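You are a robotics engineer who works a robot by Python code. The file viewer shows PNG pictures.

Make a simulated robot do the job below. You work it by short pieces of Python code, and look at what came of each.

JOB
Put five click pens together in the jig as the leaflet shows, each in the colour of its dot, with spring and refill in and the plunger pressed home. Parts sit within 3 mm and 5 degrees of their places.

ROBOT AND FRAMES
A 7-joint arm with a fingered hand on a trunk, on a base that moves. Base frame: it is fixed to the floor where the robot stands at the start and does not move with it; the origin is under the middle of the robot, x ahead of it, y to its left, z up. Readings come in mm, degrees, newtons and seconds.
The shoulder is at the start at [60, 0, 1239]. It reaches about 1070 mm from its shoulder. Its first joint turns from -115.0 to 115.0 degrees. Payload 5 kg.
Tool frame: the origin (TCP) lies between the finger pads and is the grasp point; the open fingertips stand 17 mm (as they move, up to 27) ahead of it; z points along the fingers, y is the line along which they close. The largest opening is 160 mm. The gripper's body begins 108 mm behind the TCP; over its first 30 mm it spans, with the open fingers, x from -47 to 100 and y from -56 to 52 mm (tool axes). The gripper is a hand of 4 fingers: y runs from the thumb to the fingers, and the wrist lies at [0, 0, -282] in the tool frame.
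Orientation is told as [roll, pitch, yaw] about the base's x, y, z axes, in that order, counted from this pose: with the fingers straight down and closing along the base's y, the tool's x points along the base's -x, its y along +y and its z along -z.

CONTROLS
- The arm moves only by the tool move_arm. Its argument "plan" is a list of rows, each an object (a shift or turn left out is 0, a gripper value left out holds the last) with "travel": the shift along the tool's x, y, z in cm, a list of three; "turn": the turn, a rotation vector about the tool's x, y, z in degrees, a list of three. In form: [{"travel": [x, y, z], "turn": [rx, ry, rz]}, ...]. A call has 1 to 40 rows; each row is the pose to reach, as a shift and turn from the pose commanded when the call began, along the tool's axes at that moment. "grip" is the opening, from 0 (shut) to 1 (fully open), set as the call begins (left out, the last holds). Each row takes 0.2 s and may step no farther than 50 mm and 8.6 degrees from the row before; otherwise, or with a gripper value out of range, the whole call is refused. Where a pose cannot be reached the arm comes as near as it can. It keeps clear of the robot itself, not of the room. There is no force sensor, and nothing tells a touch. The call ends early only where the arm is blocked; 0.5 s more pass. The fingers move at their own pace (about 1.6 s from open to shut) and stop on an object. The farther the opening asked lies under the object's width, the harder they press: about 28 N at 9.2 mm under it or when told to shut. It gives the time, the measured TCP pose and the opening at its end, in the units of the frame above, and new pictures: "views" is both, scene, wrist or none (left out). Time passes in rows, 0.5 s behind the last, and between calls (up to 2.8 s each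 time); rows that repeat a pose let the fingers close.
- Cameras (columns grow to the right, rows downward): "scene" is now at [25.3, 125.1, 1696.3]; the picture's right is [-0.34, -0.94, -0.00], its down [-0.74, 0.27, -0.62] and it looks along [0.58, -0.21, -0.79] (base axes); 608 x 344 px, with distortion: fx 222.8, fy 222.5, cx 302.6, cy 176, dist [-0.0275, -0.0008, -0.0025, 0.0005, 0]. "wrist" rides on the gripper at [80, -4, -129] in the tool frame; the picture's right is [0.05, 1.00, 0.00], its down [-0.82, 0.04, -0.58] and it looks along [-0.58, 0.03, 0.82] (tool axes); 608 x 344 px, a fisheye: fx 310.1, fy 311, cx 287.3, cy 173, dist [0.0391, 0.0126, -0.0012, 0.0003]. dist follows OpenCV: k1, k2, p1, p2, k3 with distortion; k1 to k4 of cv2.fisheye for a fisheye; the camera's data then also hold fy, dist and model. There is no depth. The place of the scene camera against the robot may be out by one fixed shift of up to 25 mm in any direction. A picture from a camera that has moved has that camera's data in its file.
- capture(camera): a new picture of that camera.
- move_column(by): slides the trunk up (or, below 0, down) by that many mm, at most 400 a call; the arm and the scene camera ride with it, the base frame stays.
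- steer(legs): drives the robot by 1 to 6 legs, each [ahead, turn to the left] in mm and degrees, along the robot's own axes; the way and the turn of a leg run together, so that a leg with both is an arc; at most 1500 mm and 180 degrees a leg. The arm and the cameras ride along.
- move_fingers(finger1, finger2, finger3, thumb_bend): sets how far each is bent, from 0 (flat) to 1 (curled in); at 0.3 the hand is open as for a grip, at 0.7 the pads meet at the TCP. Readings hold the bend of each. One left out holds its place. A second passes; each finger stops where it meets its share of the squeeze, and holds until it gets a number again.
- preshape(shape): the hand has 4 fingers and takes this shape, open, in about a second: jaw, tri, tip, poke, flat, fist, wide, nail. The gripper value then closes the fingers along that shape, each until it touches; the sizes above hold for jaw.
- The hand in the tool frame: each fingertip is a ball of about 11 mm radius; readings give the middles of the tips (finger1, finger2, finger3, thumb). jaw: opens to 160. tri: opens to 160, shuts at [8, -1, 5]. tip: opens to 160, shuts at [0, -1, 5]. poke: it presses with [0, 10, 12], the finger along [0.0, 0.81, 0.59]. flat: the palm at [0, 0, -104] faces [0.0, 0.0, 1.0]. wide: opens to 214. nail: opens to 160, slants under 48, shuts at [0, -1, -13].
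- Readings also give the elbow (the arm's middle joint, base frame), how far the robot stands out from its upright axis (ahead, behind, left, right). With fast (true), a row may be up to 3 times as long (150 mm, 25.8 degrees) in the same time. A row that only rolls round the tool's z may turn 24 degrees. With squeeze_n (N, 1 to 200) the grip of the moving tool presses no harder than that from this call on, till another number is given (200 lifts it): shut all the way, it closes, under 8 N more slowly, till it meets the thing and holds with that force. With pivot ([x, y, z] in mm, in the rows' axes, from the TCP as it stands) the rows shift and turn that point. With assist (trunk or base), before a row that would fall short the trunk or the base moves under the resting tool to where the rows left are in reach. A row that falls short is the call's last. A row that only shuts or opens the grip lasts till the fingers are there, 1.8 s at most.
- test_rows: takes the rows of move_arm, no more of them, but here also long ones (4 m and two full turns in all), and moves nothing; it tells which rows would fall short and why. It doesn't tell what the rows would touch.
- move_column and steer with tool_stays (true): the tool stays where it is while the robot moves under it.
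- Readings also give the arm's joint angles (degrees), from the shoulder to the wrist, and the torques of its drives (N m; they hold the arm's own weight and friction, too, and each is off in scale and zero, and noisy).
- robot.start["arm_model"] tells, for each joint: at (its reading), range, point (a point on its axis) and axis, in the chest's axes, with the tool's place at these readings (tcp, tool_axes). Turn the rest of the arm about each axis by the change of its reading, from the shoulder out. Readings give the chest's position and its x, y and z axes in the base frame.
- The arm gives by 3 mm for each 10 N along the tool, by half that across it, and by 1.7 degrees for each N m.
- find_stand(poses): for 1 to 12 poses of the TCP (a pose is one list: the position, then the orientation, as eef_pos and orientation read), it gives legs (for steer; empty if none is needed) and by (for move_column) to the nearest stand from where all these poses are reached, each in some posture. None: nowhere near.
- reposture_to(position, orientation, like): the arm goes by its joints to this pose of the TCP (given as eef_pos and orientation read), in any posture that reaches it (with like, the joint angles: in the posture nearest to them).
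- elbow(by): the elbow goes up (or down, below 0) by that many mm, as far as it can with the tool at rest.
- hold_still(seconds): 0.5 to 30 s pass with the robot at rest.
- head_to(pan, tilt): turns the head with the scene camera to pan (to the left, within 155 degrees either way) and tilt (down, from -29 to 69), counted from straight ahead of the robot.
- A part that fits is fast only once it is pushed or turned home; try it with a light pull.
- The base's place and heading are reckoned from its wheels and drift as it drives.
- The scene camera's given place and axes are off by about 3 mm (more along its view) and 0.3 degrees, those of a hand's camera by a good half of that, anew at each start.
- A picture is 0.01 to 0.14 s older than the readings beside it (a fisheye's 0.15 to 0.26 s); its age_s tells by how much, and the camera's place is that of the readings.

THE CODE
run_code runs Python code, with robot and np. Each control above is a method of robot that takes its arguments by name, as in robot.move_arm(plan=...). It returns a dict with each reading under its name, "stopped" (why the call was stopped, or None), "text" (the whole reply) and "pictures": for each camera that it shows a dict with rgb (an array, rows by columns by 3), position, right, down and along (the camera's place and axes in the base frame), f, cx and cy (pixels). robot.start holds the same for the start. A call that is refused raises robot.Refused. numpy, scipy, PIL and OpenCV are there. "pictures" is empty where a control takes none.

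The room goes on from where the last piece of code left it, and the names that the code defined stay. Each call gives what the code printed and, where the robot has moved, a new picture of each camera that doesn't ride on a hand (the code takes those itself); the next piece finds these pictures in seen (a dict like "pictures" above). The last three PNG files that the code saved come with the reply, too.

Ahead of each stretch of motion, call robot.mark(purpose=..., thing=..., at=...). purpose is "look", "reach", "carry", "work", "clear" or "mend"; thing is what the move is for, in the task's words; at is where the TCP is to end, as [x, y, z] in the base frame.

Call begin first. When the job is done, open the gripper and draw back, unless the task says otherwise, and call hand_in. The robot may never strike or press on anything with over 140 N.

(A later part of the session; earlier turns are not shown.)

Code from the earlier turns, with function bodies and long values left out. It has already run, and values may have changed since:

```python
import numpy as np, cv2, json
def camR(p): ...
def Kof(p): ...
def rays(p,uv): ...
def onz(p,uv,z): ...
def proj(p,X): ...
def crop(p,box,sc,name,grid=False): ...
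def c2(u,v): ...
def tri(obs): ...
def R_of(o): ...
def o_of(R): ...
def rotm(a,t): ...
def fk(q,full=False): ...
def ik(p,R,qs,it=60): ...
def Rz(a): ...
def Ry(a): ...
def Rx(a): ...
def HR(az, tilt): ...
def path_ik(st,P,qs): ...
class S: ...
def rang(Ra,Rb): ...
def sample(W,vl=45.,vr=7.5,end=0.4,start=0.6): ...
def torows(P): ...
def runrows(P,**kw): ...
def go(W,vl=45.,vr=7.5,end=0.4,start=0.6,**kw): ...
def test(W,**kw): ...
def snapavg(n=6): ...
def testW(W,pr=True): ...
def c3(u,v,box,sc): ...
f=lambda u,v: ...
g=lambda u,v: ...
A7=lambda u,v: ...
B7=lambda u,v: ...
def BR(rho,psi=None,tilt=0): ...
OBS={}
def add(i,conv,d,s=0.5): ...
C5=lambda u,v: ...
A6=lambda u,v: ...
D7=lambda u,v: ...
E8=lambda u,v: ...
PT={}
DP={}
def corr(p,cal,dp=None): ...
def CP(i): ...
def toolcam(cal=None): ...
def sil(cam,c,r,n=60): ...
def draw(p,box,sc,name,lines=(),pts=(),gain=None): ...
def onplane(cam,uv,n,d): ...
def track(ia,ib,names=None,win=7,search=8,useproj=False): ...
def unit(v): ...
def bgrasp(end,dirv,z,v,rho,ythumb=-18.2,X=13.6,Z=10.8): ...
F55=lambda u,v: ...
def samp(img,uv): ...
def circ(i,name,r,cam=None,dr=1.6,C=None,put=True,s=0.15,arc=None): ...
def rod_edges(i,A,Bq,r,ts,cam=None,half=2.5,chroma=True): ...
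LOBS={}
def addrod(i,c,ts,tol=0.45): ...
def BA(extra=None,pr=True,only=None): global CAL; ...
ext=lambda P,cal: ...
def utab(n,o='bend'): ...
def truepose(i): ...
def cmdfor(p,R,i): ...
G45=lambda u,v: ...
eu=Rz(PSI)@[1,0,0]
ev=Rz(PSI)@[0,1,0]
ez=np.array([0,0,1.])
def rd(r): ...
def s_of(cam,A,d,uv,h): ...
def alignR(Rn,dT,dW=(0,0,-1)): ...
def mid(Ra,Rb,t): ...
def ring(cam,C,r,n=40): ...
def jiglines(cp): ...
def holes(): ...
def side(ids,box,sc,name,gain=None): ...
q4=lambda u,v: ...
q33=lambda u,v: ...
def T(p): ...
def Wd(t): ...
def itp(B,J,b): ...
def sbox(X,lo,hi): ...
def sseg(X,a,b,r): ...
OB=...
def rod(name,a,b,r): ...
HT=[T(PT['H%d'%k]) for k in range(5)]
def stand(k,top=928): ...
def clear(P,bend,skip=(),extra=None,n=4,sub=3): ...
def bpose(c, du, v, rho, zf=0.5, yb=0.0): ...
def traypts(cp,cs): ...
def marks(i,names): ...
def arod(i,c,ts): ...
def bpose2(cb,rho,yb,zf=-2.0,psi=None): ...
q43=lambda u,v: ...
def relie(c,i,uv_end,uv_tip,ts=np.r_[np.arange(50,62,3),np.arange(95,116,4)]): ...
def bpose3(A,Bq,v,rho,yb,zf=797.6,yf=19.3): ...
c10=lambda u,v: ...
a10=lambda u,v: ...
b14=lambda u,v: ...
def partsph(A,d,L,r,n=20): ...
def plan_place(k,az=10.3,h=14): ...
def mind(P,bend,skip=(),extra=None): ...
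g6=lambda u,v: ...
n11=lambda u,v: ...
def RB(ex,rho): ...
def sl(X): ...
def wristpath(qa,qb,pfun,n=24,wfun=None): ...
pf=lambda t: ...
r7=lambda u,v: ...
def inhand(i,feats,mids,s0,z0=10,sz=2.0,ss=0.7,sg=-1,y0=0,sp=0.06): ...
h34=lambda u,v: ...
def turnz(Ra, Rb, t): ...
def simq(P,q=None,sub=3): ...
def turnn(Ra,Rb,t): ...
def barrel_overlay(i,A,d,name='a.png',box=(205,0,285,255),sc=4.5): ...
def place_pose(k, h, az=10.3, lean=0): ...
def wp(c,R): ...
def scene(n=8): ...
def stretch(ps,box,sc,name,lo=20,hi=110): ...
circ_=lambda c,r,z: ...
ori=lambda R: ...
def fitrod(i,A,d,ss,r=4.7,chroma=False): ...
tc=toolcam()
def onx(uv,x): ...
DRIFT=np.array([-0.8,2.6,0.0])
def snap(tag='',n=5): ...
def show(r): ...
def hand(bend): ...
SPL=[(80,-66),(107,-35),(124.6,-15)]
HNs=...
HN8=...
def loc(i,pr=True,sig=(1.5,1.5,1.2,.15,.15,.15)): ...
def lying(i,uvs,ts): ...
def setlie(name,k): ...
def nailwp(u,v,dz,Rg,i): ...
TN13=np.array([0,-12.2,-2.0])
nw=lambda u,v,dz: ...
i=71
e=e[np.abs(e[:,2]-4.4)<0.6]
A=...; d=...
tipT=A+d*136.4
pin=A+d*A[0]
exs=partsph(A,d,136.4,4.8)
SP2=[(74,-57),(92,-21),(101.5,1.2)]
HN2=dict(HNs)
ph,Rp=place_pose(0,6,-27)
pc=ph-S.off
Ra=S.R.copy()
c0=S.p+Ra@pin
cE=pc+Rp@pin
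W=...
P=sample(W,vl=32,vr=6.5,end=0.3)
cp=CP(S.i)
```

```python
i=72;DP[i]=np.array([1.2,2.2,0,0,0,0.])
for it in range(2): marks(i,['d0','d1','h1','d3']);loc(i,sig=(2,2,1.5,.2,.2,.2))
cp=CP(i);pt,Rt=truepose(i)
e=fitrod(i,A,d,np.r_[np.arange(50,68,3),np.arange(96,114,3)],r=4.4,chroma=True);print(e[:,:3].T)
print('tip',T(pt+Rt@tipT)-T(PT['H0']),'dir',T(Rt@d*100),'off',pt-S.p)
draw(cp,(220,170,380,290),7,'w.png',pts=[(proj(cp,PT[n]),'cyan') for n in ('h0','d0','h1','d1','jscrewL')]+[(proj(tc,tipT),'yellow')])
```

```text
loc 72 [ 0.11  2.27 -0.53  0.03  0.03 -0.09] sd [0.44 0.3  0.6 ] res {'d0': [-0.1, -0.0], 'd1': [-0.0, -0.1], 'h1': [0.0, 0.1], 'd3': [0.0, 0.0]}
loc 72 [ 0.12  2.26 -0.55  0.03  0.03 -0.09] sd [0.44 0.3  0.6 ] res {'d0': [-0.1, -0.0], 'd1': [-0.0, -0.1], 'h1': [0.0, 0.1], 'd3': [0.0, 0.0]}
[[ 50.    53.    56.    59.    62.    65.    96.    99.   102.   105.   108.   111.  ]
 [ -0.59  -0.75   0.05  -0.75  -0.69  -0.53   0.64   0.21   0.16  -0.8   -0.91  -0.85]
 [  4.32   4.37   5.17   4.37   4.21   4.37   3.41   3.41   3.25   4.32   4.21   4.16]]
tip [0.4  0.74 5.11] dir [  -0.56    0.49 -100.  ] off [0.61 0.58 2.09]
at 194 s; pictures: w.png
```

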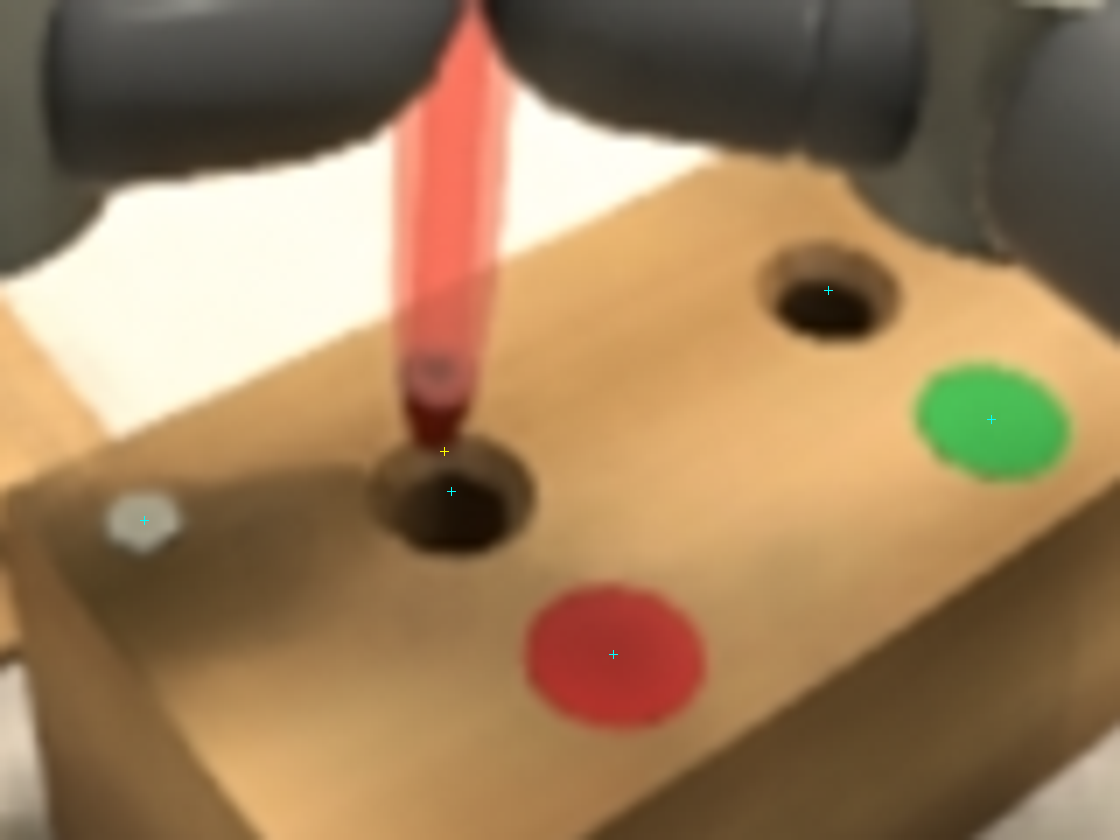

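```python
pa=S.p-eu*0.4-ev*0.74+S.R@[0,0.8,-0.3];S.off=pt-S.p
W=[(pa-ez*5,S.R),(pa-ez*20,S.R),(pa-ez*43,S.R)];P=sample(W,vl=8,end=0.5,start=0.6);clear(P,HN2,n=3)
rd(runrows(P))
p=snap('red in');draw(p,(130,0,608,344),2.5,'w.png')
```

```text
7 rows; nearest: [(4.7, 'jig', 'thtip', 6), (22.4, 'table', 'palm', 6), (40.9, 'bar2', 'f3tip', 0)]
t 196.1 stop None T [ 568.  -194.3  855.4] w 1.0 q [-24.5, 87.3, -11.4, 116.6, 90.9, -119.3, 156.3] chest 1241.8
   err [-0.8 -0.1  3.5] [ 0.14  0.33 -0.1 ]
t 196.1 stop None T [ 568.  -194.3  855.4] w 1.0 q [-24.5, 87.3, -11.4, 116.6, 90.9, -119.3, 156.3] chest 1241.8
   err [-0.8 -0.1  3.5] [ 0.14  0.33 -0.1 ]
   tips [[29.9, 101.2, 2.0], [0.0, 9.4, -11.8], [-30.0, 101.2, 1.8], [-0.3, -15.1, -13.9]] [0.22, 0.75, 0.22, 0.86] tq [1.16, -21.22, -4.46, 1.6, 0.75, -0.67, 0.05]
pic 73 red in
at 196 s; pictures: scene, w.png
```

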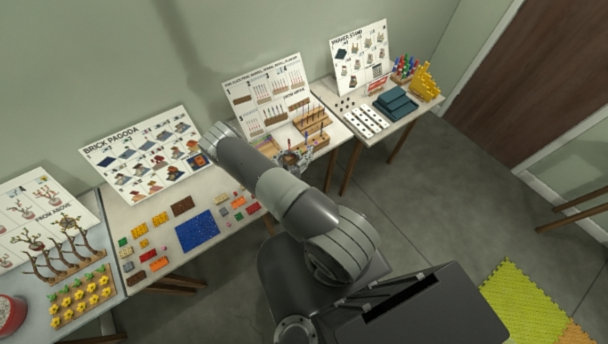

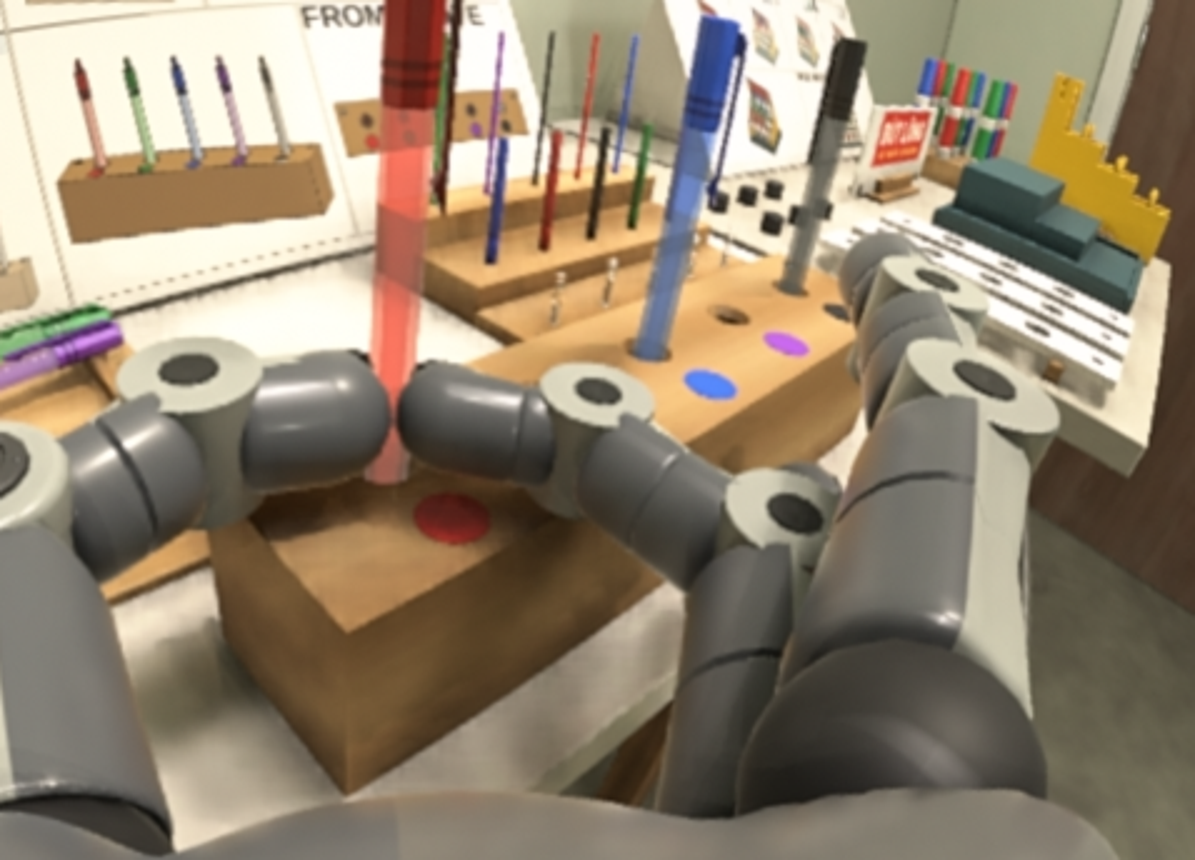

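```python
robot.mark(purpose='clear',thing='red barrel',at=[float(x) for x in S.p-S.R[:,2]*25+ez*30])
rd(runrows([(S.p,S.R)],grip=13/160,squeeze_n=30))
p=snap('red released');side([73,S.i],(200,0,380,270),3.3,'w.png')
stand(0);OB.pop('lier')
HN13={'b':[.3]*4,'f1':SPL,'f3':SPL,'f2':[(63,-53.3),(41.2,-19),(16.7,-11.8)],'th':[(-61.7,-53.3),(-43,-20.5),(-19.5,-14.3)]}
Rg=RB(-ev,5);OFFT=np.array([1.0,0.3,4.5]);S.off=np.array([0.5,0.3,3.5]);_,Rc=cmdfor(np.zeros(3),Rg,69)
nw=lambda u,v,dz:(Wd([u,v,798+dz])-Rg@TN13-OFFT,Rc)
pg=nw(727,-112,20)[0];Ra=S.R.copy()
W=[(S.p-Ra[:,2]*20+ez*8,Ra),(S.p-Ra[:,2]*32+ez*60,mid(Ra,Rc,0.05)),(Wd([590,-135,965]),mid(Ra,Rc,0.4)),(Wd([675,-112,930]),mid(Ra,Rc,0.85)),(pg+ez*45-eu*4+ev*2,mid(Ra,Rc,0.99)),(pg,Rc)]
P=sample(W,vl=40,vr=7.5);clear(P,HN13,n=6);testW(W);print(simq(P)[::2].round(0))
```

```text
t 197.6 stop None T [ 567.9 -194.4  855.5] w 12.1 q [-24.5, 87.2, -11.4, 116.6, 90.8, -119.3, 156.3] chest 1241.8
   err [-0.9 -0.2  3.6] [0.21 0.25 0.  ]
t 197.6 stop None T [ 567.9 -194.4  855.5] w 12.1 q [-24.5, 87.2, -11.4, 116.6, 90.8, -119.3, 156.3] chest 1241.8
   err [-0.9 -0.2  3.6] [0.21 0.25 0.  ]
   tips [[30.8, 121.0, -10.8], [-0.3, 16.4, -11.8], [-29.4, 120.0, -11.2], [0.2, -18.9, -14.8]] [0.04, 0.72, 0.04, 0.58] tq [0.5, -20.64, -4.8, 1.84, 0.79, -0.89, -0.06]
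pic 74 red released
18 rows; nearest: [(4.7, 'jig', 'f1tip', 17), (7.0, 'bar0', 'thtip', 0), (18.0, 'lieg', 'thtip', 17), (18.3, 'liep', 'thtip', 17), (26.6, 'table', 'f3tip', 17), (29.5, 'tray', 'f2tip', 17)]
every row is in reach
[[ -27.   86.  -11.  121.   94. -121.  159.]
 [ -23.   68.   -6.  133.   86. -112.  151.]
 [ -15.   52.    3.  136.   78.  -92.  132.]
 [  -8.   42.   10.  133.   78.  -70.  114.]
 [  -2.   38.   14.  126.   86.  -52.   96.]
 [   4.   39.   18.  116.  105.  -40.   72.]
 [  14.   45.   27.  104.  128.  -42.   49.]
 [  21.   57.   34.   90.  143.  -48.   37.]
 [  21.   67.   34.   81.  144.  -49.   34.]]
at 198 s; pictures: scene, w.png
```

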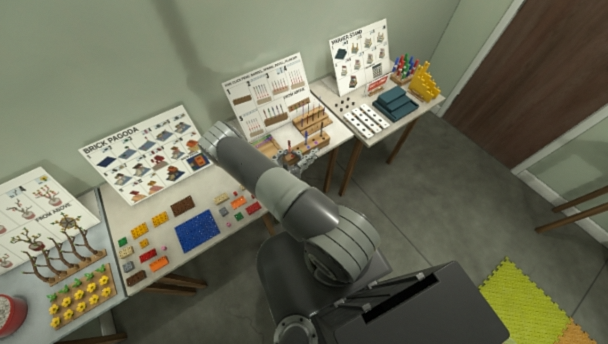

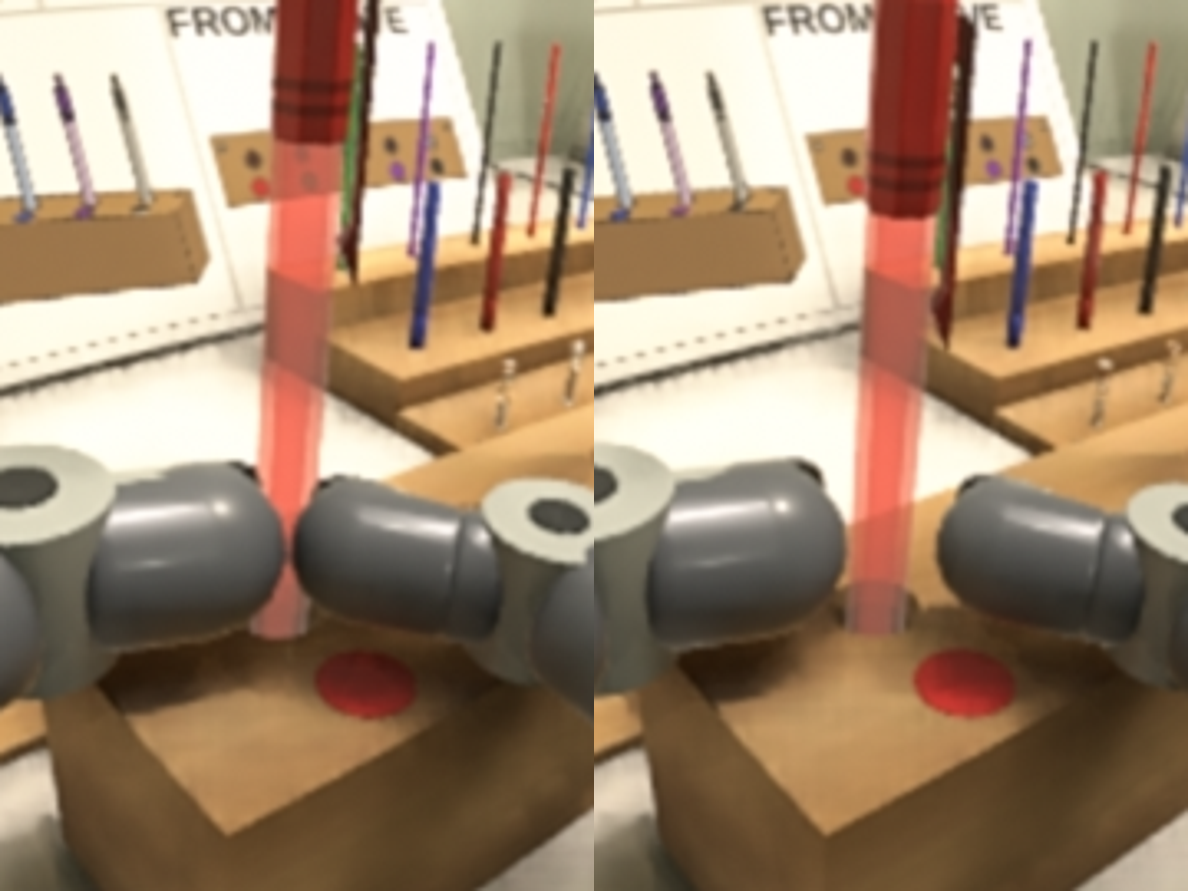

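```python
robot.mark(purpose='reach',thing='purple barrel',at=[float(x) for x in pg-ez*21])
rd(runrows(P));rd(robot.hold_still(seconds=0.5))
p=snap('hover purple');cp=CP(S.i)
draw(cp,(130,0,608,300),2.6,'w.png',pts=[(proj(cp,PT[n]),'cyan') for n in ('trayFR','jscrewL','jigBL','h0','gclip')])
```

```text
t 202.3 stop None T [ 712.6 -112.7  811.5] w 12.2 q [20.8, 68.7, 33.5, 80.1, 144.2, -47.7, 32.6] chest 1239.3
   err [-1.2 -0.9  1.1] [0.47 0.43 0.18]
t 202.3 stop None T [ 712.6 -112.7  811.5] w 12.2 q [20.8, 68.7, 33.5, 80.1, 144.2, -47.7, 32.6] chest 1239.3
   err [-1.2 -0.9  1.1] [0.47 0.43 0.18]
   tips [[29.7, 123.2, -13.4], [0.0, 18.2, -12.7], [-30.3, 118.5, -9.5], [0.2, -18.9, -14.8]] [0.02, 0.72, 0.05, 0.58] tq [-0.04, -28.92, 6.6, -7.53, -0.17, -0.04, 0.16]
t 202.8 stop None T [ 712.6 -112.8  811.5] w 12.2 q [20.8, 68.6, 33.4, 80.2, 144.1, -47.6, 32.6] chest 1239.3
   err [-1.2 -1.   1.1] [0.39 0.32 0.18]
   tips [[29.7, 123.2, -13.4], [0.0, 18.2, -12.7], [-30.3, 118.5, -9.5], [0.2, -18.9, -14.8]] [0.02, 0.72, 0.05, 0.58] tq [0.1, -29.38, 7.27, -7.37, -0.23, -0.06, 0.17]
pic 75 hover purple
at 203 s; pictures: scene, w.png
```

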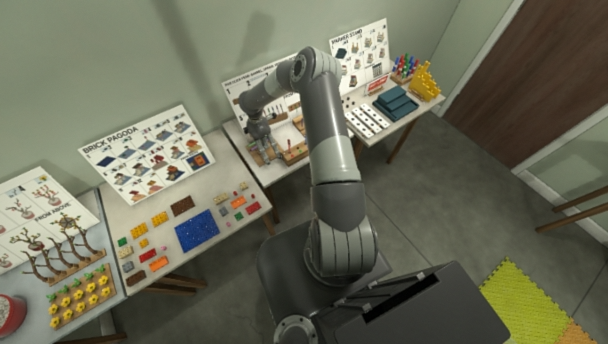

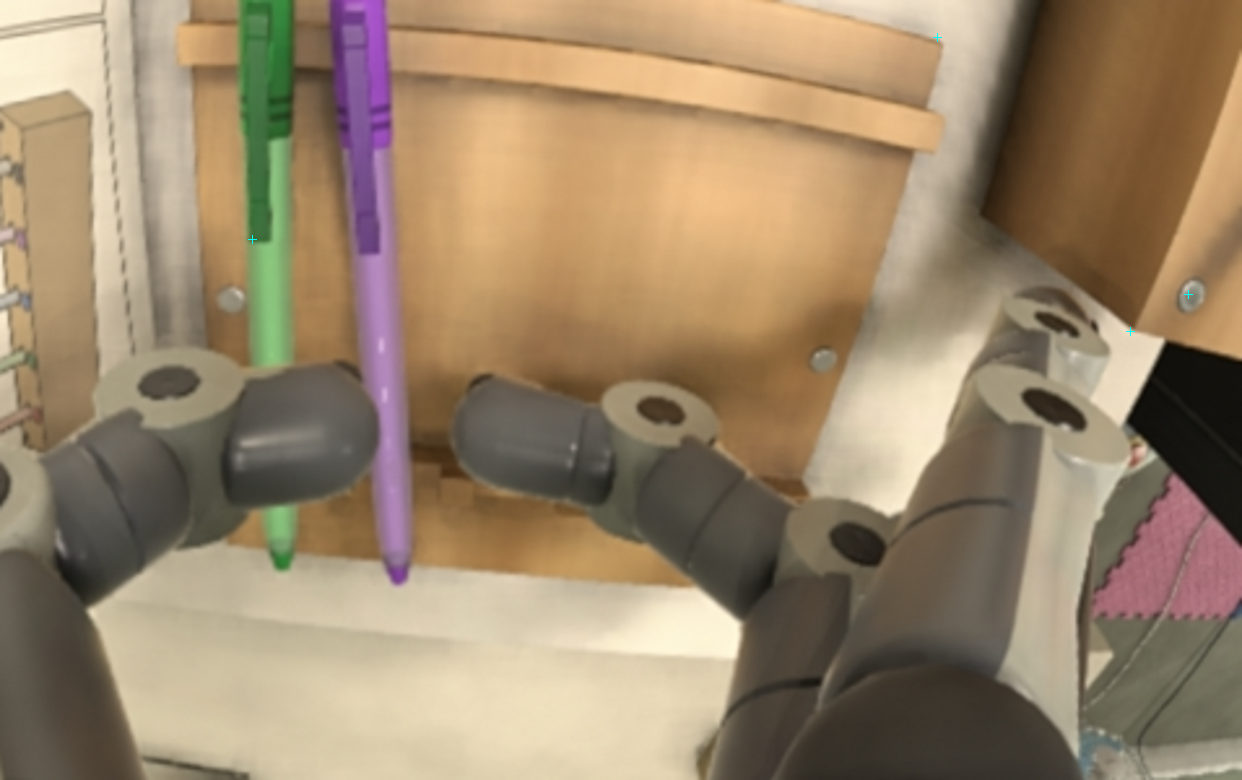

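```python
i=75
OBS[(i,'jscrewL')]=(130+1191/2.6,296/2.6,0.5);OBS[(i,'trayFR')]=(130+941/2.6,42/2.6,1.2)
loc(i)
e=rod_edges(i,PT['gend'],PT['gtip'],4.4,np.arange(50,74,3));LOBS[(i,'gend','gtip')]=e[np.abs(e[:,2]-4.4)<0.6][:,3:5];loc(i)
kP=lying(i,[(130+377/2.6,290/2.6),(130+398/2.6,581/2.6)],np.arange(50,78,3))
pt,Rt=truepose(i);print('true',T(pt),'off',pt-S.p)
for n,x in (('thumb',[0,-19.5,-14.3]),('nail',TN13),('f2',[0,16.7,-11.8]),('f1',[30.4,123,-13.4]),('held',[0,-2.3,-3.2])): print(n,T(pt+Rt@x))
cp=CP(i);PT['tscrewF']=onz(cp,[(130+822/2.6,359/2.6)],784.6)[0];PT['tscrewB']=onz(cp,[(130+231/2.6,299/2.6)],784.6)[0];print(T(PT['tscrewF']),T(PT['tscrewB']))
for j,uv in ((69,(130+767/2.6,379/2.6)),(68,(130+686/2.6,339/2.6)),(67,(130+781/2.6,374/2.6)),(65,(427.5,121.5))): print(j,T(onz(CP(j),[uv],784.6)))
```

```text
loc 75 [ 1.04 -0.14 -0.07 -0.02 -0.01  0.01] sd [0.88 0.37 0.77] res {'jscrewL': [-0.0, 0.1], 'trayFR': [-0.1, -0.9]}
loc 75 [ 0.89 -0.13 -0.19 -0.02 -0.01  0.01] sd [0.21 0.36 0.35] res {'jscrewL': [-0.0, 0.1], 'trayFR': [-0.2, -1.0]}
tip [714.97 -50.09 798.  ] n 10 res [ 0.1  0.1 -0.  -0.  -0.   0.  -0.1  0.1 -0.1 -0.   0. ] yaw 6.056340024045269 u at -186,-126,-112,-77 [729.3  722.96 721.48 717.78]
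true [ 713.07 -113.8   812.19] off [-0.6  -1.82  1.75]
thumb [ 731.35 -113.77  828.02]
nail [ 725.07 -113.76  815.17]
f2 [ 695.47 -113.92  822.6 ]
f1 [ 589.53 -144.79  815.51]
held [ 715.1  -113.8   815.57]
[ 621.33 -117.91  784.6 ] [ 757.15 -117.82  784.6 ]
69 [[ 621.38 -117.25  784.6 ]]
68 [[ 621.27 -117.42  784.6 ]]
67 [[ 621.45 -117.46  784.6 ]]
65 [[ 621.13 -117.42  784.6 ]]
at 203 s; pictures: none, as the robot has not moved
```

```python
nw=lambda u,v,dz:cmdfor(Wd([u,v,798+dz])-Rg@TN13,Rg,75)
P=[nw(727.5,-112,12),nw(728.3,-112,6),nw(728.3,-112,2.2),nw(728.3,-112,0.4)]
rd(runrows(P))
p=snap('at purple');draw(CP(S.i),(130,0,608,300),2.6,'a.png')
pt=np.array(S.last['eef_pos'])+DRIFT+(truepose(75)[0]-S.pics[75]['eef']);print('held',T(pt+Rg@[0,-2.3,-3.2]))
```

```text
t 203.9 stop None T [ 715.6 -110.6  795.6] w 12.3 q [19.6, 70.3, 32.5, 78.9, 143.0, -46.2, 33.5] chest 1239.3
   err [-1.5 -0.6  2. ] [ 0.3   0.17 -0.05]
t 203.9 stop None T [ 715.6 -110.6  795.6] w 12.3 q [19.6, 70.3, 32.5, 78.9, 143.0, -46.2, 33.5] chest 1239.3
   err [-1.5 -0.6  2. ] [ 0.3   0.17 -0.05]
   tips [[29.7, 123.2, -13.4], [0.0, 18.2, -12.7], [-30.3, 118.5, -9.5], [0.2, -18.9, -14.8]] [0.02, 0.72, 0.05, 0.58] tq [-0.45, -27.22, 6.17, -6.8, -0.22, 0.0, 0.17]
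pic 76 at purple
held [ 718.12 -111.61  799.68]
at 204 s; pictures: scene, a.png
```

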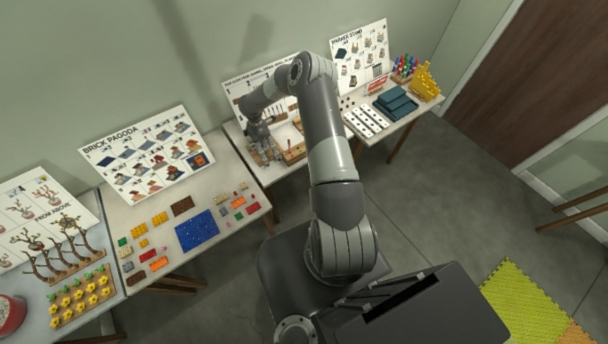

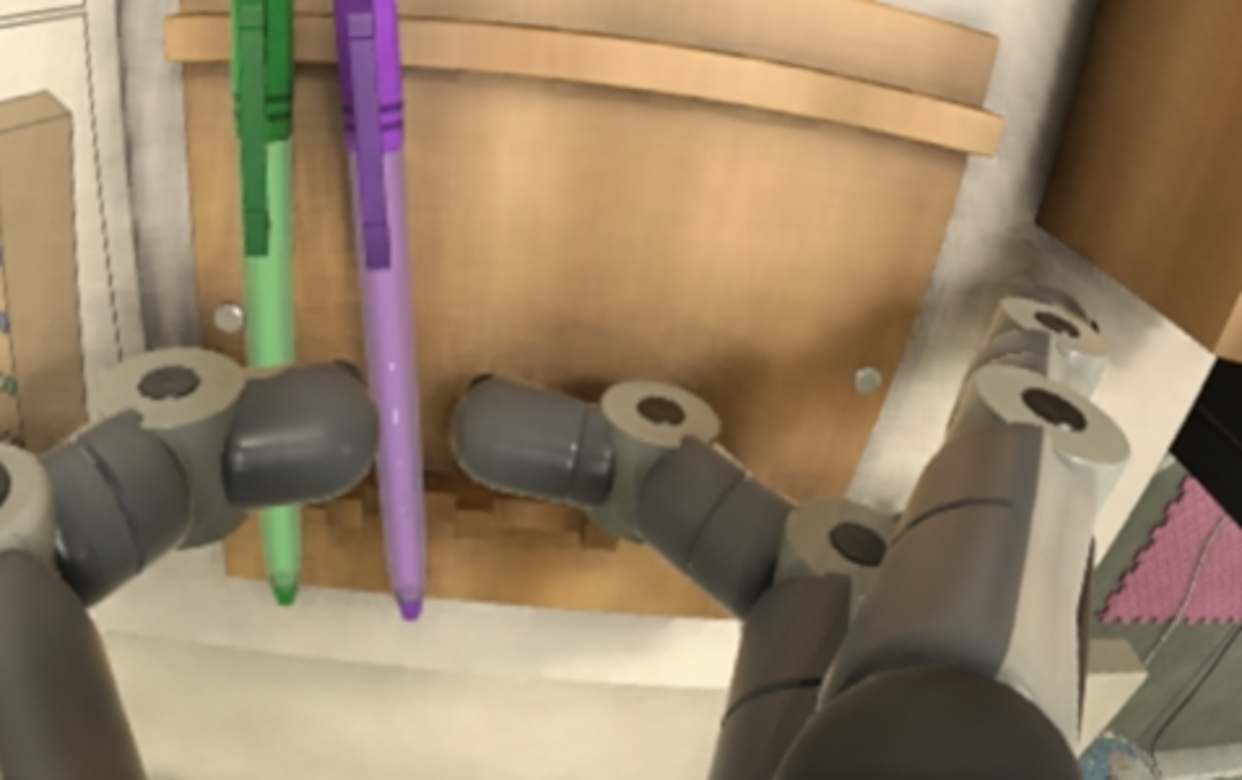

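```python
i=76;PT['tscrewF']=Wd([621.3,-117.5,784.6]);PT['tscrewB']=Wd([757.15,-117.6,784.6])
OBS[(i,'tscrewF')]=(130+867/2.6,379.5/2.6,0.4);OBS[(i,'tscrewB')]=(130+229/2.6,317/2.6,0.4);loc(i)
pt,Rt=truepose(i);hd=T(pt+Rt@[0,-2.3,-3.2]);print('held',hd)
dz=796.2-hd[2];du=717.5-hd[0];assert -5<dz<0 and abs(du)<3
p0_=S.p.copy()
P=[(p0_+(eu*du+ez*dz)*t,S.R) for t in (0.35,0.7,1,1,1,1)]
rd(runrows(P,grip=0.0,squeeze_n=5))
p=snap('purple shut');draw(CP(S.i),(130,0,608,300),2.6,'a.png')
```

```text
loc 76 [ 0.47 -0.2   1.02  0.   -0.03  0.09] sd [0.2  0.24 0.38] res {'tscrewF': [0.1, -0.1], 'tscrewB': [-0.1, 0.2]}
held [ 718.89 -110.21  800.6 ]
t 205.6 stop None T [ 713.9 -109.6  793.8] w 1.2 q [19.5, 70.4, 32.4, 79.0, 143.0, -46.3, 33.6] chest 1239.3
   err [-2.   0.3  4.6] [ 0.27  0.36 -0.05]
t 205.6 stop None T [ 713.9 -109.6  793.8] w 1.2 q [19.5, 70.4, 32.4, 79.0, 143.0, -46.3, 33.6] chest 1239.3
   err [-2.   0.3  4.6] [ 0.27  0.36 -0.05]
   tips [[30.9, 112.2, -4.3], [0.3, 9.9, -11.8], [-29.9, 113.3, -4.6], [0.4, -14.8, -14.4]] [0.12, 0.74, 0.12, 0.86] tq [1.36, -27.17, 6.81, -8.47, -0.21, 0.65, 0.22]
pic 77 purple shut
at 206 s; pictures: scene, a.png
```

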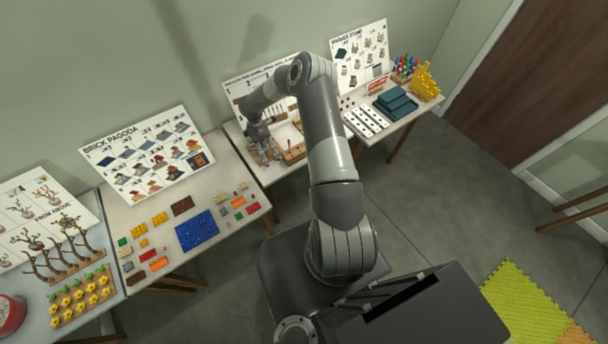

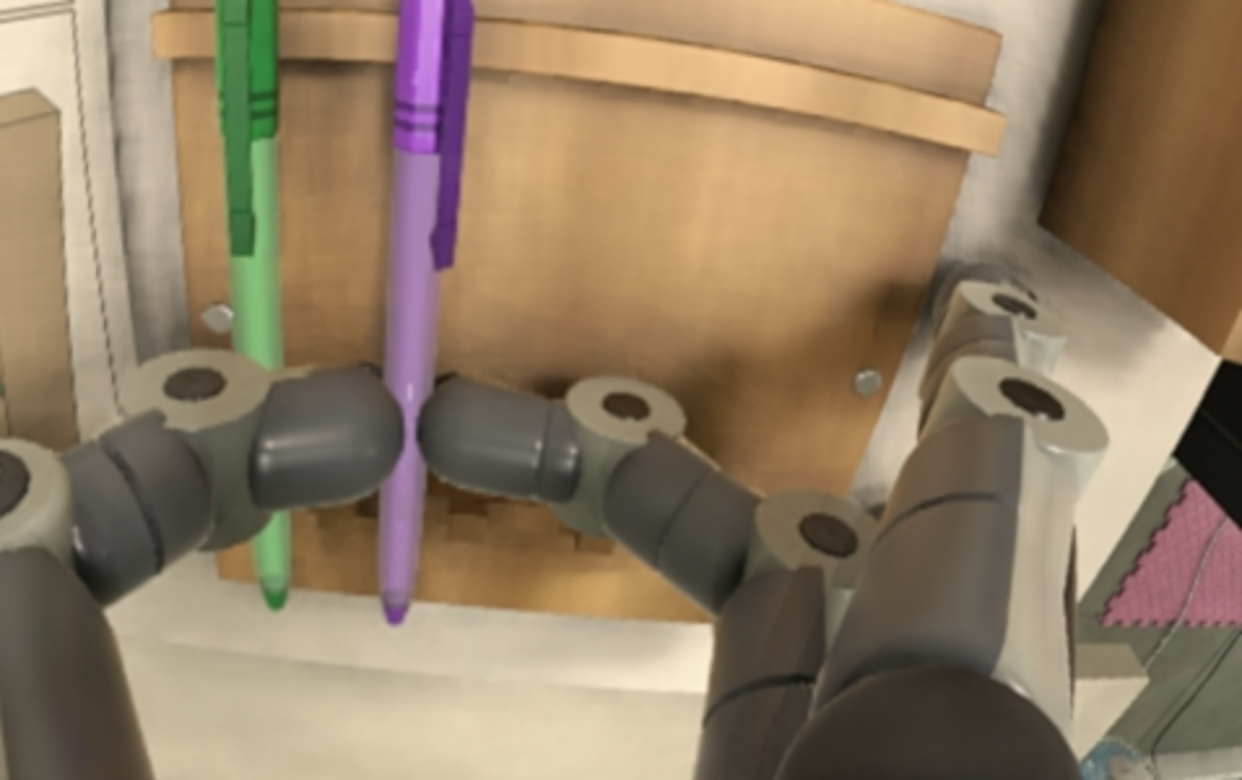

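```python
i=77
OBS[(i,'tscrewF')]=(130+866.5/2.6,381.5/2.6,0.4);OBS[(i,'tscrewB')]=(130+217.5/2.6,317.5/2.6,0.4);loc(i)
pt,Rt=truepose(i);print('held',T(pt+Rt@[0,-2.3,-3.2]))
robot.mark(purpose='carry',thing='purple barrel',at=[float(x) for x in PT['H3']+ez*25])
rd(runrows([(S.p+ez*h,S.R) for h in (8,16,24)]))
p=snap('purple lifted');side([77,S.i,71],(235,0,335,270),4,'w.png')
```

```text
loc 77 [ 1.26  0.4  -0.5   0.01 -0.05  0.07] sd [0.19 0.23 0.36] res {'tscrewF': [-0.0, -0.1], 'tscrewB': [-0.0, 0.1]}
held [ 717.49 -109.09  797.79]
t 206.6 stop None T [ 717.5 -109.   814.8] w 0.6 q [20.2, 68.5, 33.4, 79.8, 144.3, -48.0, 33.6] chest 1239.3
   err [1.4 1.5 1.6] [ 0.25  0.46 -0.15]
t 206.6 stop None T [ 717.5 -109.   814.8] w 0.6 q [20.2, 68.5, 33.4, 79.8, 144.3, -48.0, 33.6] chest 1239.3
   err [1.4 1.5 1.6] [ 0.25  0.46 -0.15]
   tips [[30.1, 108.5, -2.4], [-0.1, 10.0, -10.7], [-30.0, 104.8, 0.6], [0.4, -14.8, -14.4]] [0.14, 0.74, 0.18, 0.86] tq [0.41, -27.69, 6.84, -7.52, -0.04, 0.19, 0.2]
pic 78 purple lifted
at 207 s; pictures: scene, w.png
```

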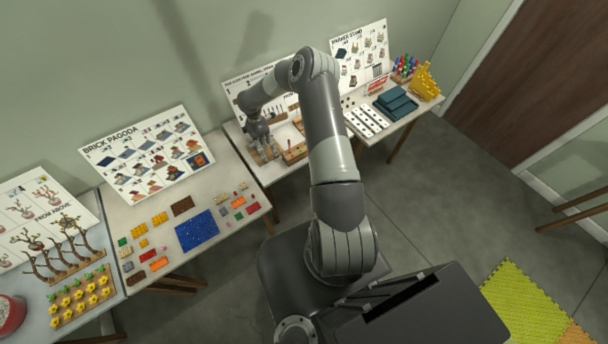

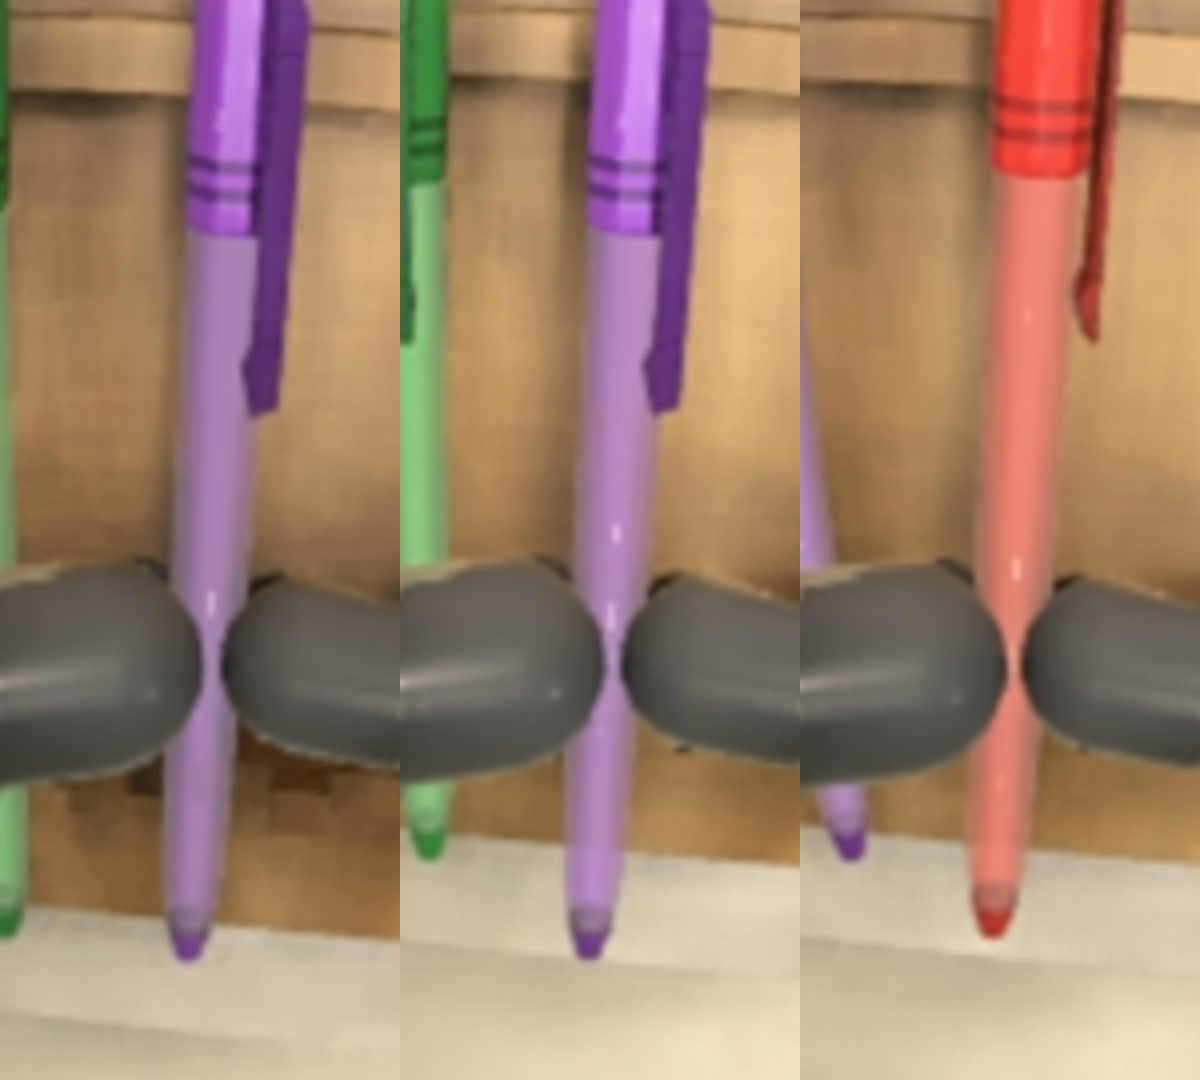

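```python
i=78
e=fitrod(i,np.array([75,-2.0,-2.8]),np.array([-1.,0,0]),np.r_[np.arange(50,62,3),np.arange(92,114,3)],r=4.4,chroma=True);print(e[:,:3].T)
e=e[np.abs(e[:,2]-4.4)<0.5]
A,d=inhand(i,{'colb':(0,59.0),'ring2':(0,48.8),'tip0':(0,238.6)},e[:,3:5],75,z0=-2.8,sz=1.0,ss=2.0,y0=-2.3,sp=0.015)
print(A,d*100)
barrel_overlay(i,A,d,box=(250,0,325,255),sc=4.5)
tipT=A+d*136.4;pin=A+d*A[0];exs=partsph(A,d,136.4,4.8);OB.pop('liep')
for k in (0,2,4): rod('bar%d'%k,HT[k],[*HT[k][:2],923],5.0)
rod('clip2',[HT[2][0]-6.3,HT[2][1],884],[HT[2][0]-6.3,HT[2][1],924],2.2)
def gaps(ph,Rp,H,ks):
    C,N=hand(H);X=T(ph+C[:,:3]@Rp.T);return {k:(round(float((OB[k](X)-C[:,3]).min()),1),N[(OB[k](X)-C[:,3]).argmin()]) for k in ks}
for lean in (0,4):
  for h,H in ((6,HNs),(-15,HNs),(-33,HNs),(-33,HN2),(-33,HN8)):
    ph,Rp=place_pose(3,h,10.3,lean);print(lean,h,gaps(ph,Rp,H,('jig','bar2','clip2','bar4')))
```

```text
[[ 50.    53.    56.    59.    92.    95.    98.   101.   104.   107.   110.   113.  ]
 [ -0.05  -0.05  -0.11  -0.11   1.17   0.59  -0.16  -0.05   0.     0.11  -0.11   0.16]
 [  4.43   4.64   4.69   4.59   3.63   4.32   4.64   4.64   4.59   4.69   4.48   4.  ]]
y0,z0,s0 [-2.   -2.57 75.63] yaw,pitch [0.15 0.1 ] sd [0.07 0.81 0.35] [0.14 0.51] res [ 0.2  0.3  0.1  0.3 -0.3  0.1 -0.1 -0.1  0.3  0.3 -2.6  1.   0.5  0.3 -0.1  0.8 -0.3]
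[75.62 -2.21 -2.71] [-100.      0.27    0.18]
0 6 {'jig': (27.4, 'f3mid'), 'bar2': (1.8, 'thmid'), 'clip2': (-0.7, 'thmid'), 'bar4': (2.5, 'f2mid')}
0 -15 {'jig': (8.5, 'f3mid'), 'bar2': (1.8, 'thmid'), 'clip2': (-0.7, 'thmid'), 'bar4': (2.5, 'f2mid')}
0 -33 {'jig': (0.3, 'f3mid'), 'bar2': (1.8, 'thmid'), 'clip2': (8.7, 'thmid'), 'bar4': (2.5, 'f2mid')}
0 -33 {'jig': (-5.8, 'f3mid'), 'bar2': (1.8, 'thmid'), 'clip2': (8.7, 'thmid'), 'bar4': (2.5, 'f2mid')}
0 -33 {'jig': (7.0, 'f3mid'), 'bar2': (1.0, 'thmid'), 'clip2': (8.0, 'thmid'), 'bar4': (0.8, 'f2mid')}
4 6 {'jig': (25.3, 'f3mid'), 'bar2': (6.5, 'thmid'), 'clip2': (3.6, 'thmid'), 'bar4': (6.9, 'f2mid')}
4 -15 {'jig': (6.7, 'f3mid'), 'bar2': (5.1, 'thmid'), 'clip2': (2.5, 'thmid'), 'bar4': (5.6, 'f2mid')}
4 -33 {'jig': (0.4, 'f3mid'), 'bar2': (4.0, 'thmid'), 'clip2': (11.0, 'thmid'), 'bar4': (4.5, 'f2mid')}
4 -33 {'jig': (-5.7, 'f3mid'), 'bar2': (4.0, 'thmid'), 'clip2': (11.0, 'thmid'), 'bar4': (4.5, 'f2mid')}
4 -33 {'jig': (7.1, 'f3mid'), 'bar2': (3.3, 'thmid'), 'clip2': (10.4, 'thmid'), 'bar4': (3.1, 'f2mid')}
at 207 s; pictures: a.png
```

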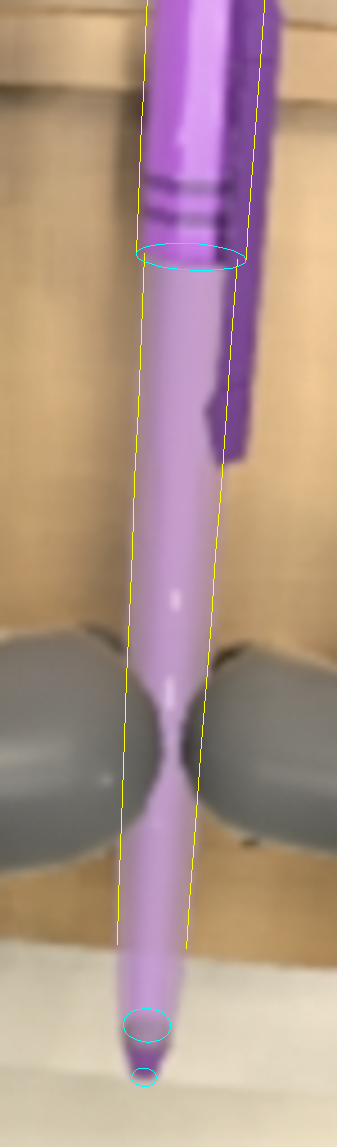

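```python
ph,Rp=place_pose(3,10,9.3,4);S.off=np.array([0,0,2.0]);pc=ph-S.off-eu*3
Ra=S.R.copy();c0=S.p+Ra@pin;cE=pc+Rp@pin
W=[wp(c0+ez*50,Ra),wp(Wd([695,-135,935]),mid(Ra,Rp,0.2)),wp(Wd([630,-225,1005]),mid(Ra,Rp,0.6)),wp(Wd([565,-312,1000]),mid(Ra,Rp,0.95)),wp(cE+ez*45-eu*9,Rp),(pc,Rp)]
P=sample(W,vl=32,vr=6.5,end=0.3);clear(P,HNs,extra=exs,n=6);clear(P,HN2,extra=exs,n=6);testW(W+[(pc-ez*40,Rp)]);print(simq(P+[(pc-ez*40,Rp)])[::2].round(0))
```

```text
24 rows; nearest: [(-7.7, 'bar0', 'f3tip', 8), (3.6, 'bar2', 'f3tip', 12), (5.7, 'clip2', 'f3tip', 12), (10.4, 'jig', 'part', 23), (10.6, 'bar4', 'f2mid', 23), (21.9, 'tray', 'f3tip', 0)]
24 rows; nearest: [(-0.7, 'bar0', 'f3tip', 8), (5.2, 'bar2', 'f3tip', 12), (5.8, 'clip2', 'thmid', 23), (10.4, 'jig', 'part', 23), (10.6, 'bar4', 'f2mid', 23), (17.9, 'tray', 'f3tip', 0)]
every row is in reach
[[  21.   66.   35.   81.  146.  -50.   34.]
 [  22.   57.   34.   89.  142.  -47.   35.]
 [  19.   48.   28.  101.  126.  -35.   41.]
 [  10.   40.   15.  111.   97.  -23.   61.]
 [  15.   37.   18.  121.   60.  -30.   92.]
 [  24.   36.   23.  129.   39.  -45.  106.]
 [  32.   39.   23.  135.   24.  -62.  114.]
 [  38.   46.   20.  136.   11.  -79.  117.]
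 [  44.   53.   15.  134.   -2.  -93.  118.]
 [  49.   59.    9.  128.  -15. -104.  119.]
 [  52.   69.    6.  117.  -23. -112.  120.]
 [  52.   76.    5.  111.  -23. -113.  119.]
 [  52.   84.    5.  104.  -23. -113.  119.]]
at 207 s; pictures: scene
```

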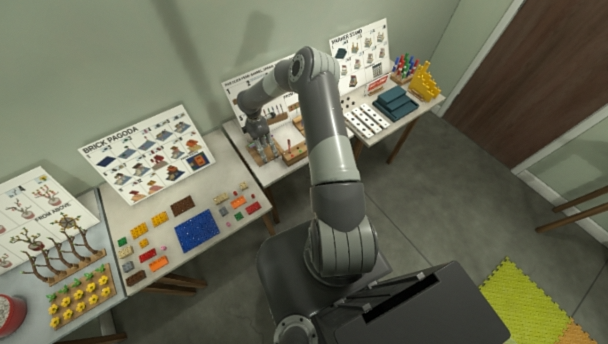

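```python
W=[wp(c0+ez*60,Ra),wp(Wd([702,-125,975]),mid(Ra,Rp,0.2)),wp(Wd([640,-215,1032]),mid(Ra,Rp,0.6)),wp(Wd([566,-314,1008]),mid(Ra,Rp,0.96)),wp(cE+ez*45-eu*9,Rp),(pc,Rp)]
P=sample(W,vl=34,vr=6.5,end=0.3);clear(P,HNs,extra=exs,n=6);clear(P,HN2,extra=exs,n=6);r=testW(W)
assert mind(P,HNs,extra=exs)>4 and mind(P[:17],HNs,extra=exs)>15 and 'every row' in r['text']
rd(runrows(P));rd(robot.hold_still(seconds=0.5))
p=snap('purple at hole');cp=CP(S.i)
draw(cp,(0,0,608,344),2,'w.png',pts=[(proj(cp,PT[n]),'cyan') for n in ('h0','d0','h1','d1','d2','h3','d3','d4','jscrewL','rscrewL','rf0t','rf4t')]+[(proj(tc,tipT),'red')])
```

```text
25 rows; nearest: [(5.8, 'clip2', 'thmid', 24), (8.8, 'bar2', 'thmid', 24), (10.4, 'jig', 'part', 24), (10.6, 'bar4', 'f2mid', 24), (20.5, 'bar0', 'f3tip', 9), (22.3, 'tray', 'f3tip', 0)]
25 rows; nearest: [(5.8, 'clip2', 'thmid', 24), (8.8, 'bar2', 'thmid', 24), (10.4, 'jig', 'part', 24), (10.6, 'bar4', 'f2mid', 24), (18.2, 'tray', 'f3tip', 0), (21.1, 'table', 'f3tip', 0)]
every row is in reach
Traceback (most recent call last):
  File "code154", line 4, in <module>
    assert mind(P,HNs,extra=exs)>4 and mind(P[:17],HNs,extra=exs)>15 and 'every row' in r['text']
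           ^^^^^^^^^^^^^^^^^^^^^^^^^^^^^^^^^^^^^^^^^^^^^^^^^^^^^^^^^^^^^^^^^^^^^^^^^^^^^^^^^^^^^^
AssertionError
at 207 s; pictures: scene
```

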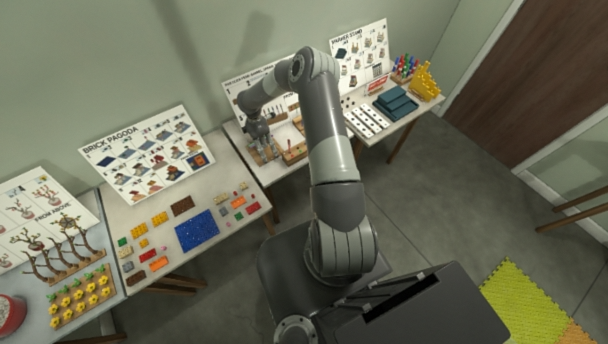

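```python
print([round(float(mind([x],HNs,extra=exs)),1) for x in P])
assert mind(P,HNs,extra=exs)>4
rd(runrows(P));rd(robot.hold_still(seconds=0.5))
p=snap('purple at hole');cp=CP(S.i)
draw(cp,(0,0,608,344),2,'w.png',pts=[(proj(cp,PT[n]),'cyan') for n in ('h0','d0','h1','d1','d2','h3','d3','d4','jscrewL','rscrewL','rf0t','rf4t')]+[(proj(tc,tipT),'red')])
```

```text
[13.3, 26.7, 43.7, 35.1, 30.5, 32.1, 36.9, 32.4, 22.1, 22.5, 35.7, 43.2, 33.5, 32.6, 40.4, 49.7, 39.3, 36.1, 36.0, 31.1, 31.4, 35.4, 16.0, 9.4, 5.8]
t 212.0 stop None T [ 560.8 -330.7  908.9] w 1.2 q [56.6, 78.3, 9.7, 109.1, -29.1, -107.6, 114.3] chest 1239.9
   err [-1.3 -0.4  3. ] [0.38 0.11 0.  ]
t 212.0 stop None T [ 560.8 -330.7  908.9] w 1.2 q [56.6, 78.3, 9.7, 109.1, -29.1, -107.6, 114.3] chest 1239.9
   err [-1.3 -0.4  3. ] [0.38 0.11 0.  ]
   tips [[30.1, 108.5, -2.4], [-0.1, 10.0, -10.7], [-30.0, 100.7, 1.5], [-0.4, -13.3, -15.3]] [0.14, 0.74, 0.22, 0.87] tq [0.19, -24.55, 3.8, -1.08, -0.33, -1.62, -0.02]
t 212.5 stop None T [ 560.8 -330.7  908.9] w 1.2 q [56.5, 78.2, 9.6, 109.2, -29.1, -107.5, 114.3] chest 1239.9
   err [-1.3 -0.4  3. ] [0.32 0.3  0.2 ]
   tips [[30.1, 108.5, -2.4], [-0.1, 10.0, -10.7], [-30.0, 100.7, 1.5], [-0.4, -13.3, -15.3]] [0.14, 0.74, 0.22, 0.87] tq [0.23, -24.0, 5.11, -1.26, -0.41, -1.75, 0.03]
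pic 79 purple at hole
at 212 s; pictures: scene, w.png
```

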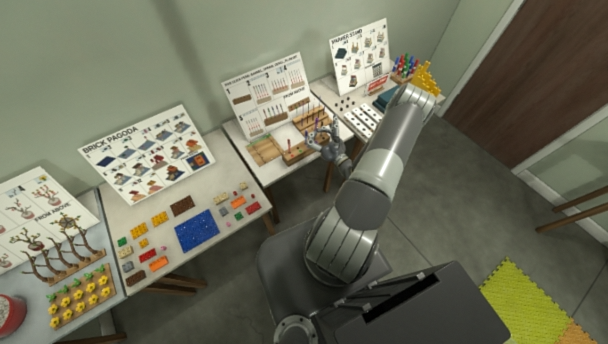

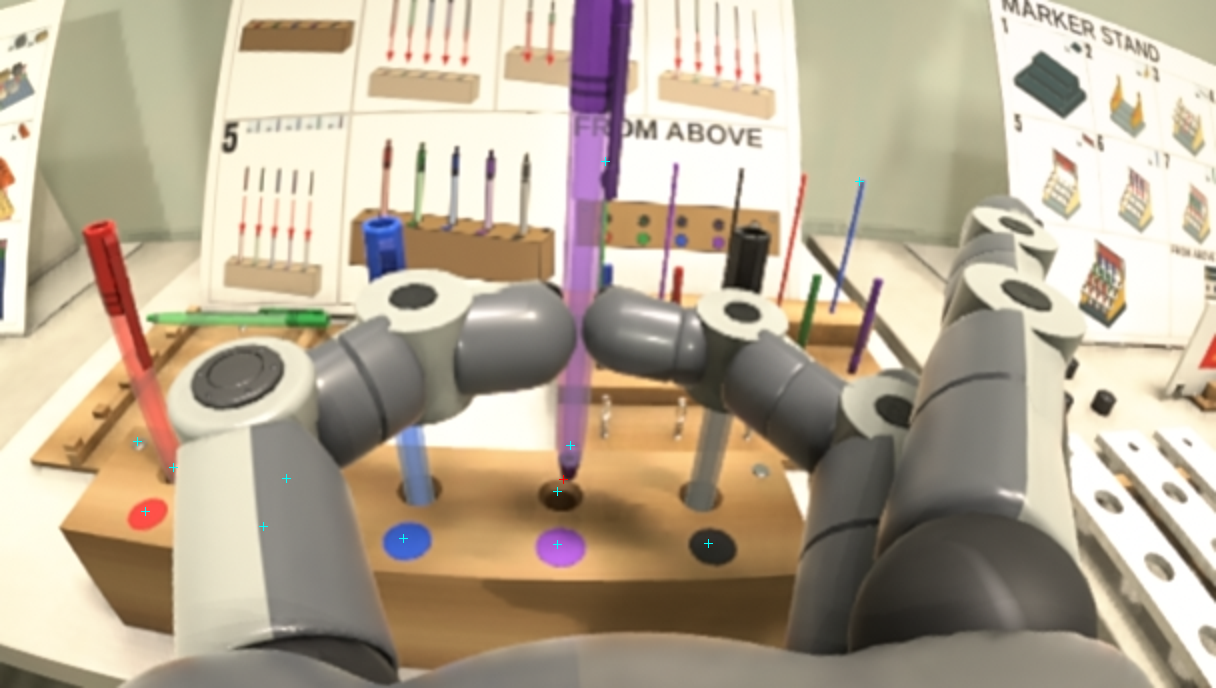

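```python
i=79;DP[i]=np.array([1.5,1.2,0,0,0,0.])
for it in range(2): marks(i,['d0','d2','d3','d4']);loc(i,sig=(2,2,1.5,.2,.2,.2))
cp=CP(i);pt,Rt=truepose(i)
e=fitrod(i,A+[0,1.4,0],d,np.r_[np.arange(50,62,3),np.arange(92,114,3)],r=4.4,chroma=True);print(e[:,:3].T)
side([78,79],(250,0,330,260),4.5,'a.png')
draw(cp,(220,190,370,290),7,'w.png',pts=[(proj(cp,PT[n]),'cyan') for n in ('h3','d3','d4')]+[(proj(tc,tipT),'yellow')])
```

```text
loc 79 [ 0.67  1.13 -0.07  0.07  0.    0.07] sd [0.34 0.18 0.27] res {'d0': [-0.0, -0.0], 'd2': [-0.0, 0.0], 'd3': [0.2, 0.1], 'd4': [-0.1, -0.1]}
loc 79 [ 0.67  1.13 -0.06  0.07  0.    0.07] sd [0.34 0.18 0.27] res {'d0': [-0.0, -0.0], 'd2': [-0.0, 0.0], 'd3': [0.2, 0.1], 'd4': [-0.1, -0.1]}
[[ 50.    53.    56.    59.    92.    95.    98.   101.   104.   107.   110.   113.  ]
 [  0.43  -0.27   0.37  -0.11   1.81   0.59  -0.27   0.16   0.32  -0.32  -0.16  -0.16]
 [  4.69   4.11   4.64   4.16   4.27   3.15   4.21   4.43   4.37   3.95   4.     4.11]]
at 212 s; pictures: a.png, w.png
```

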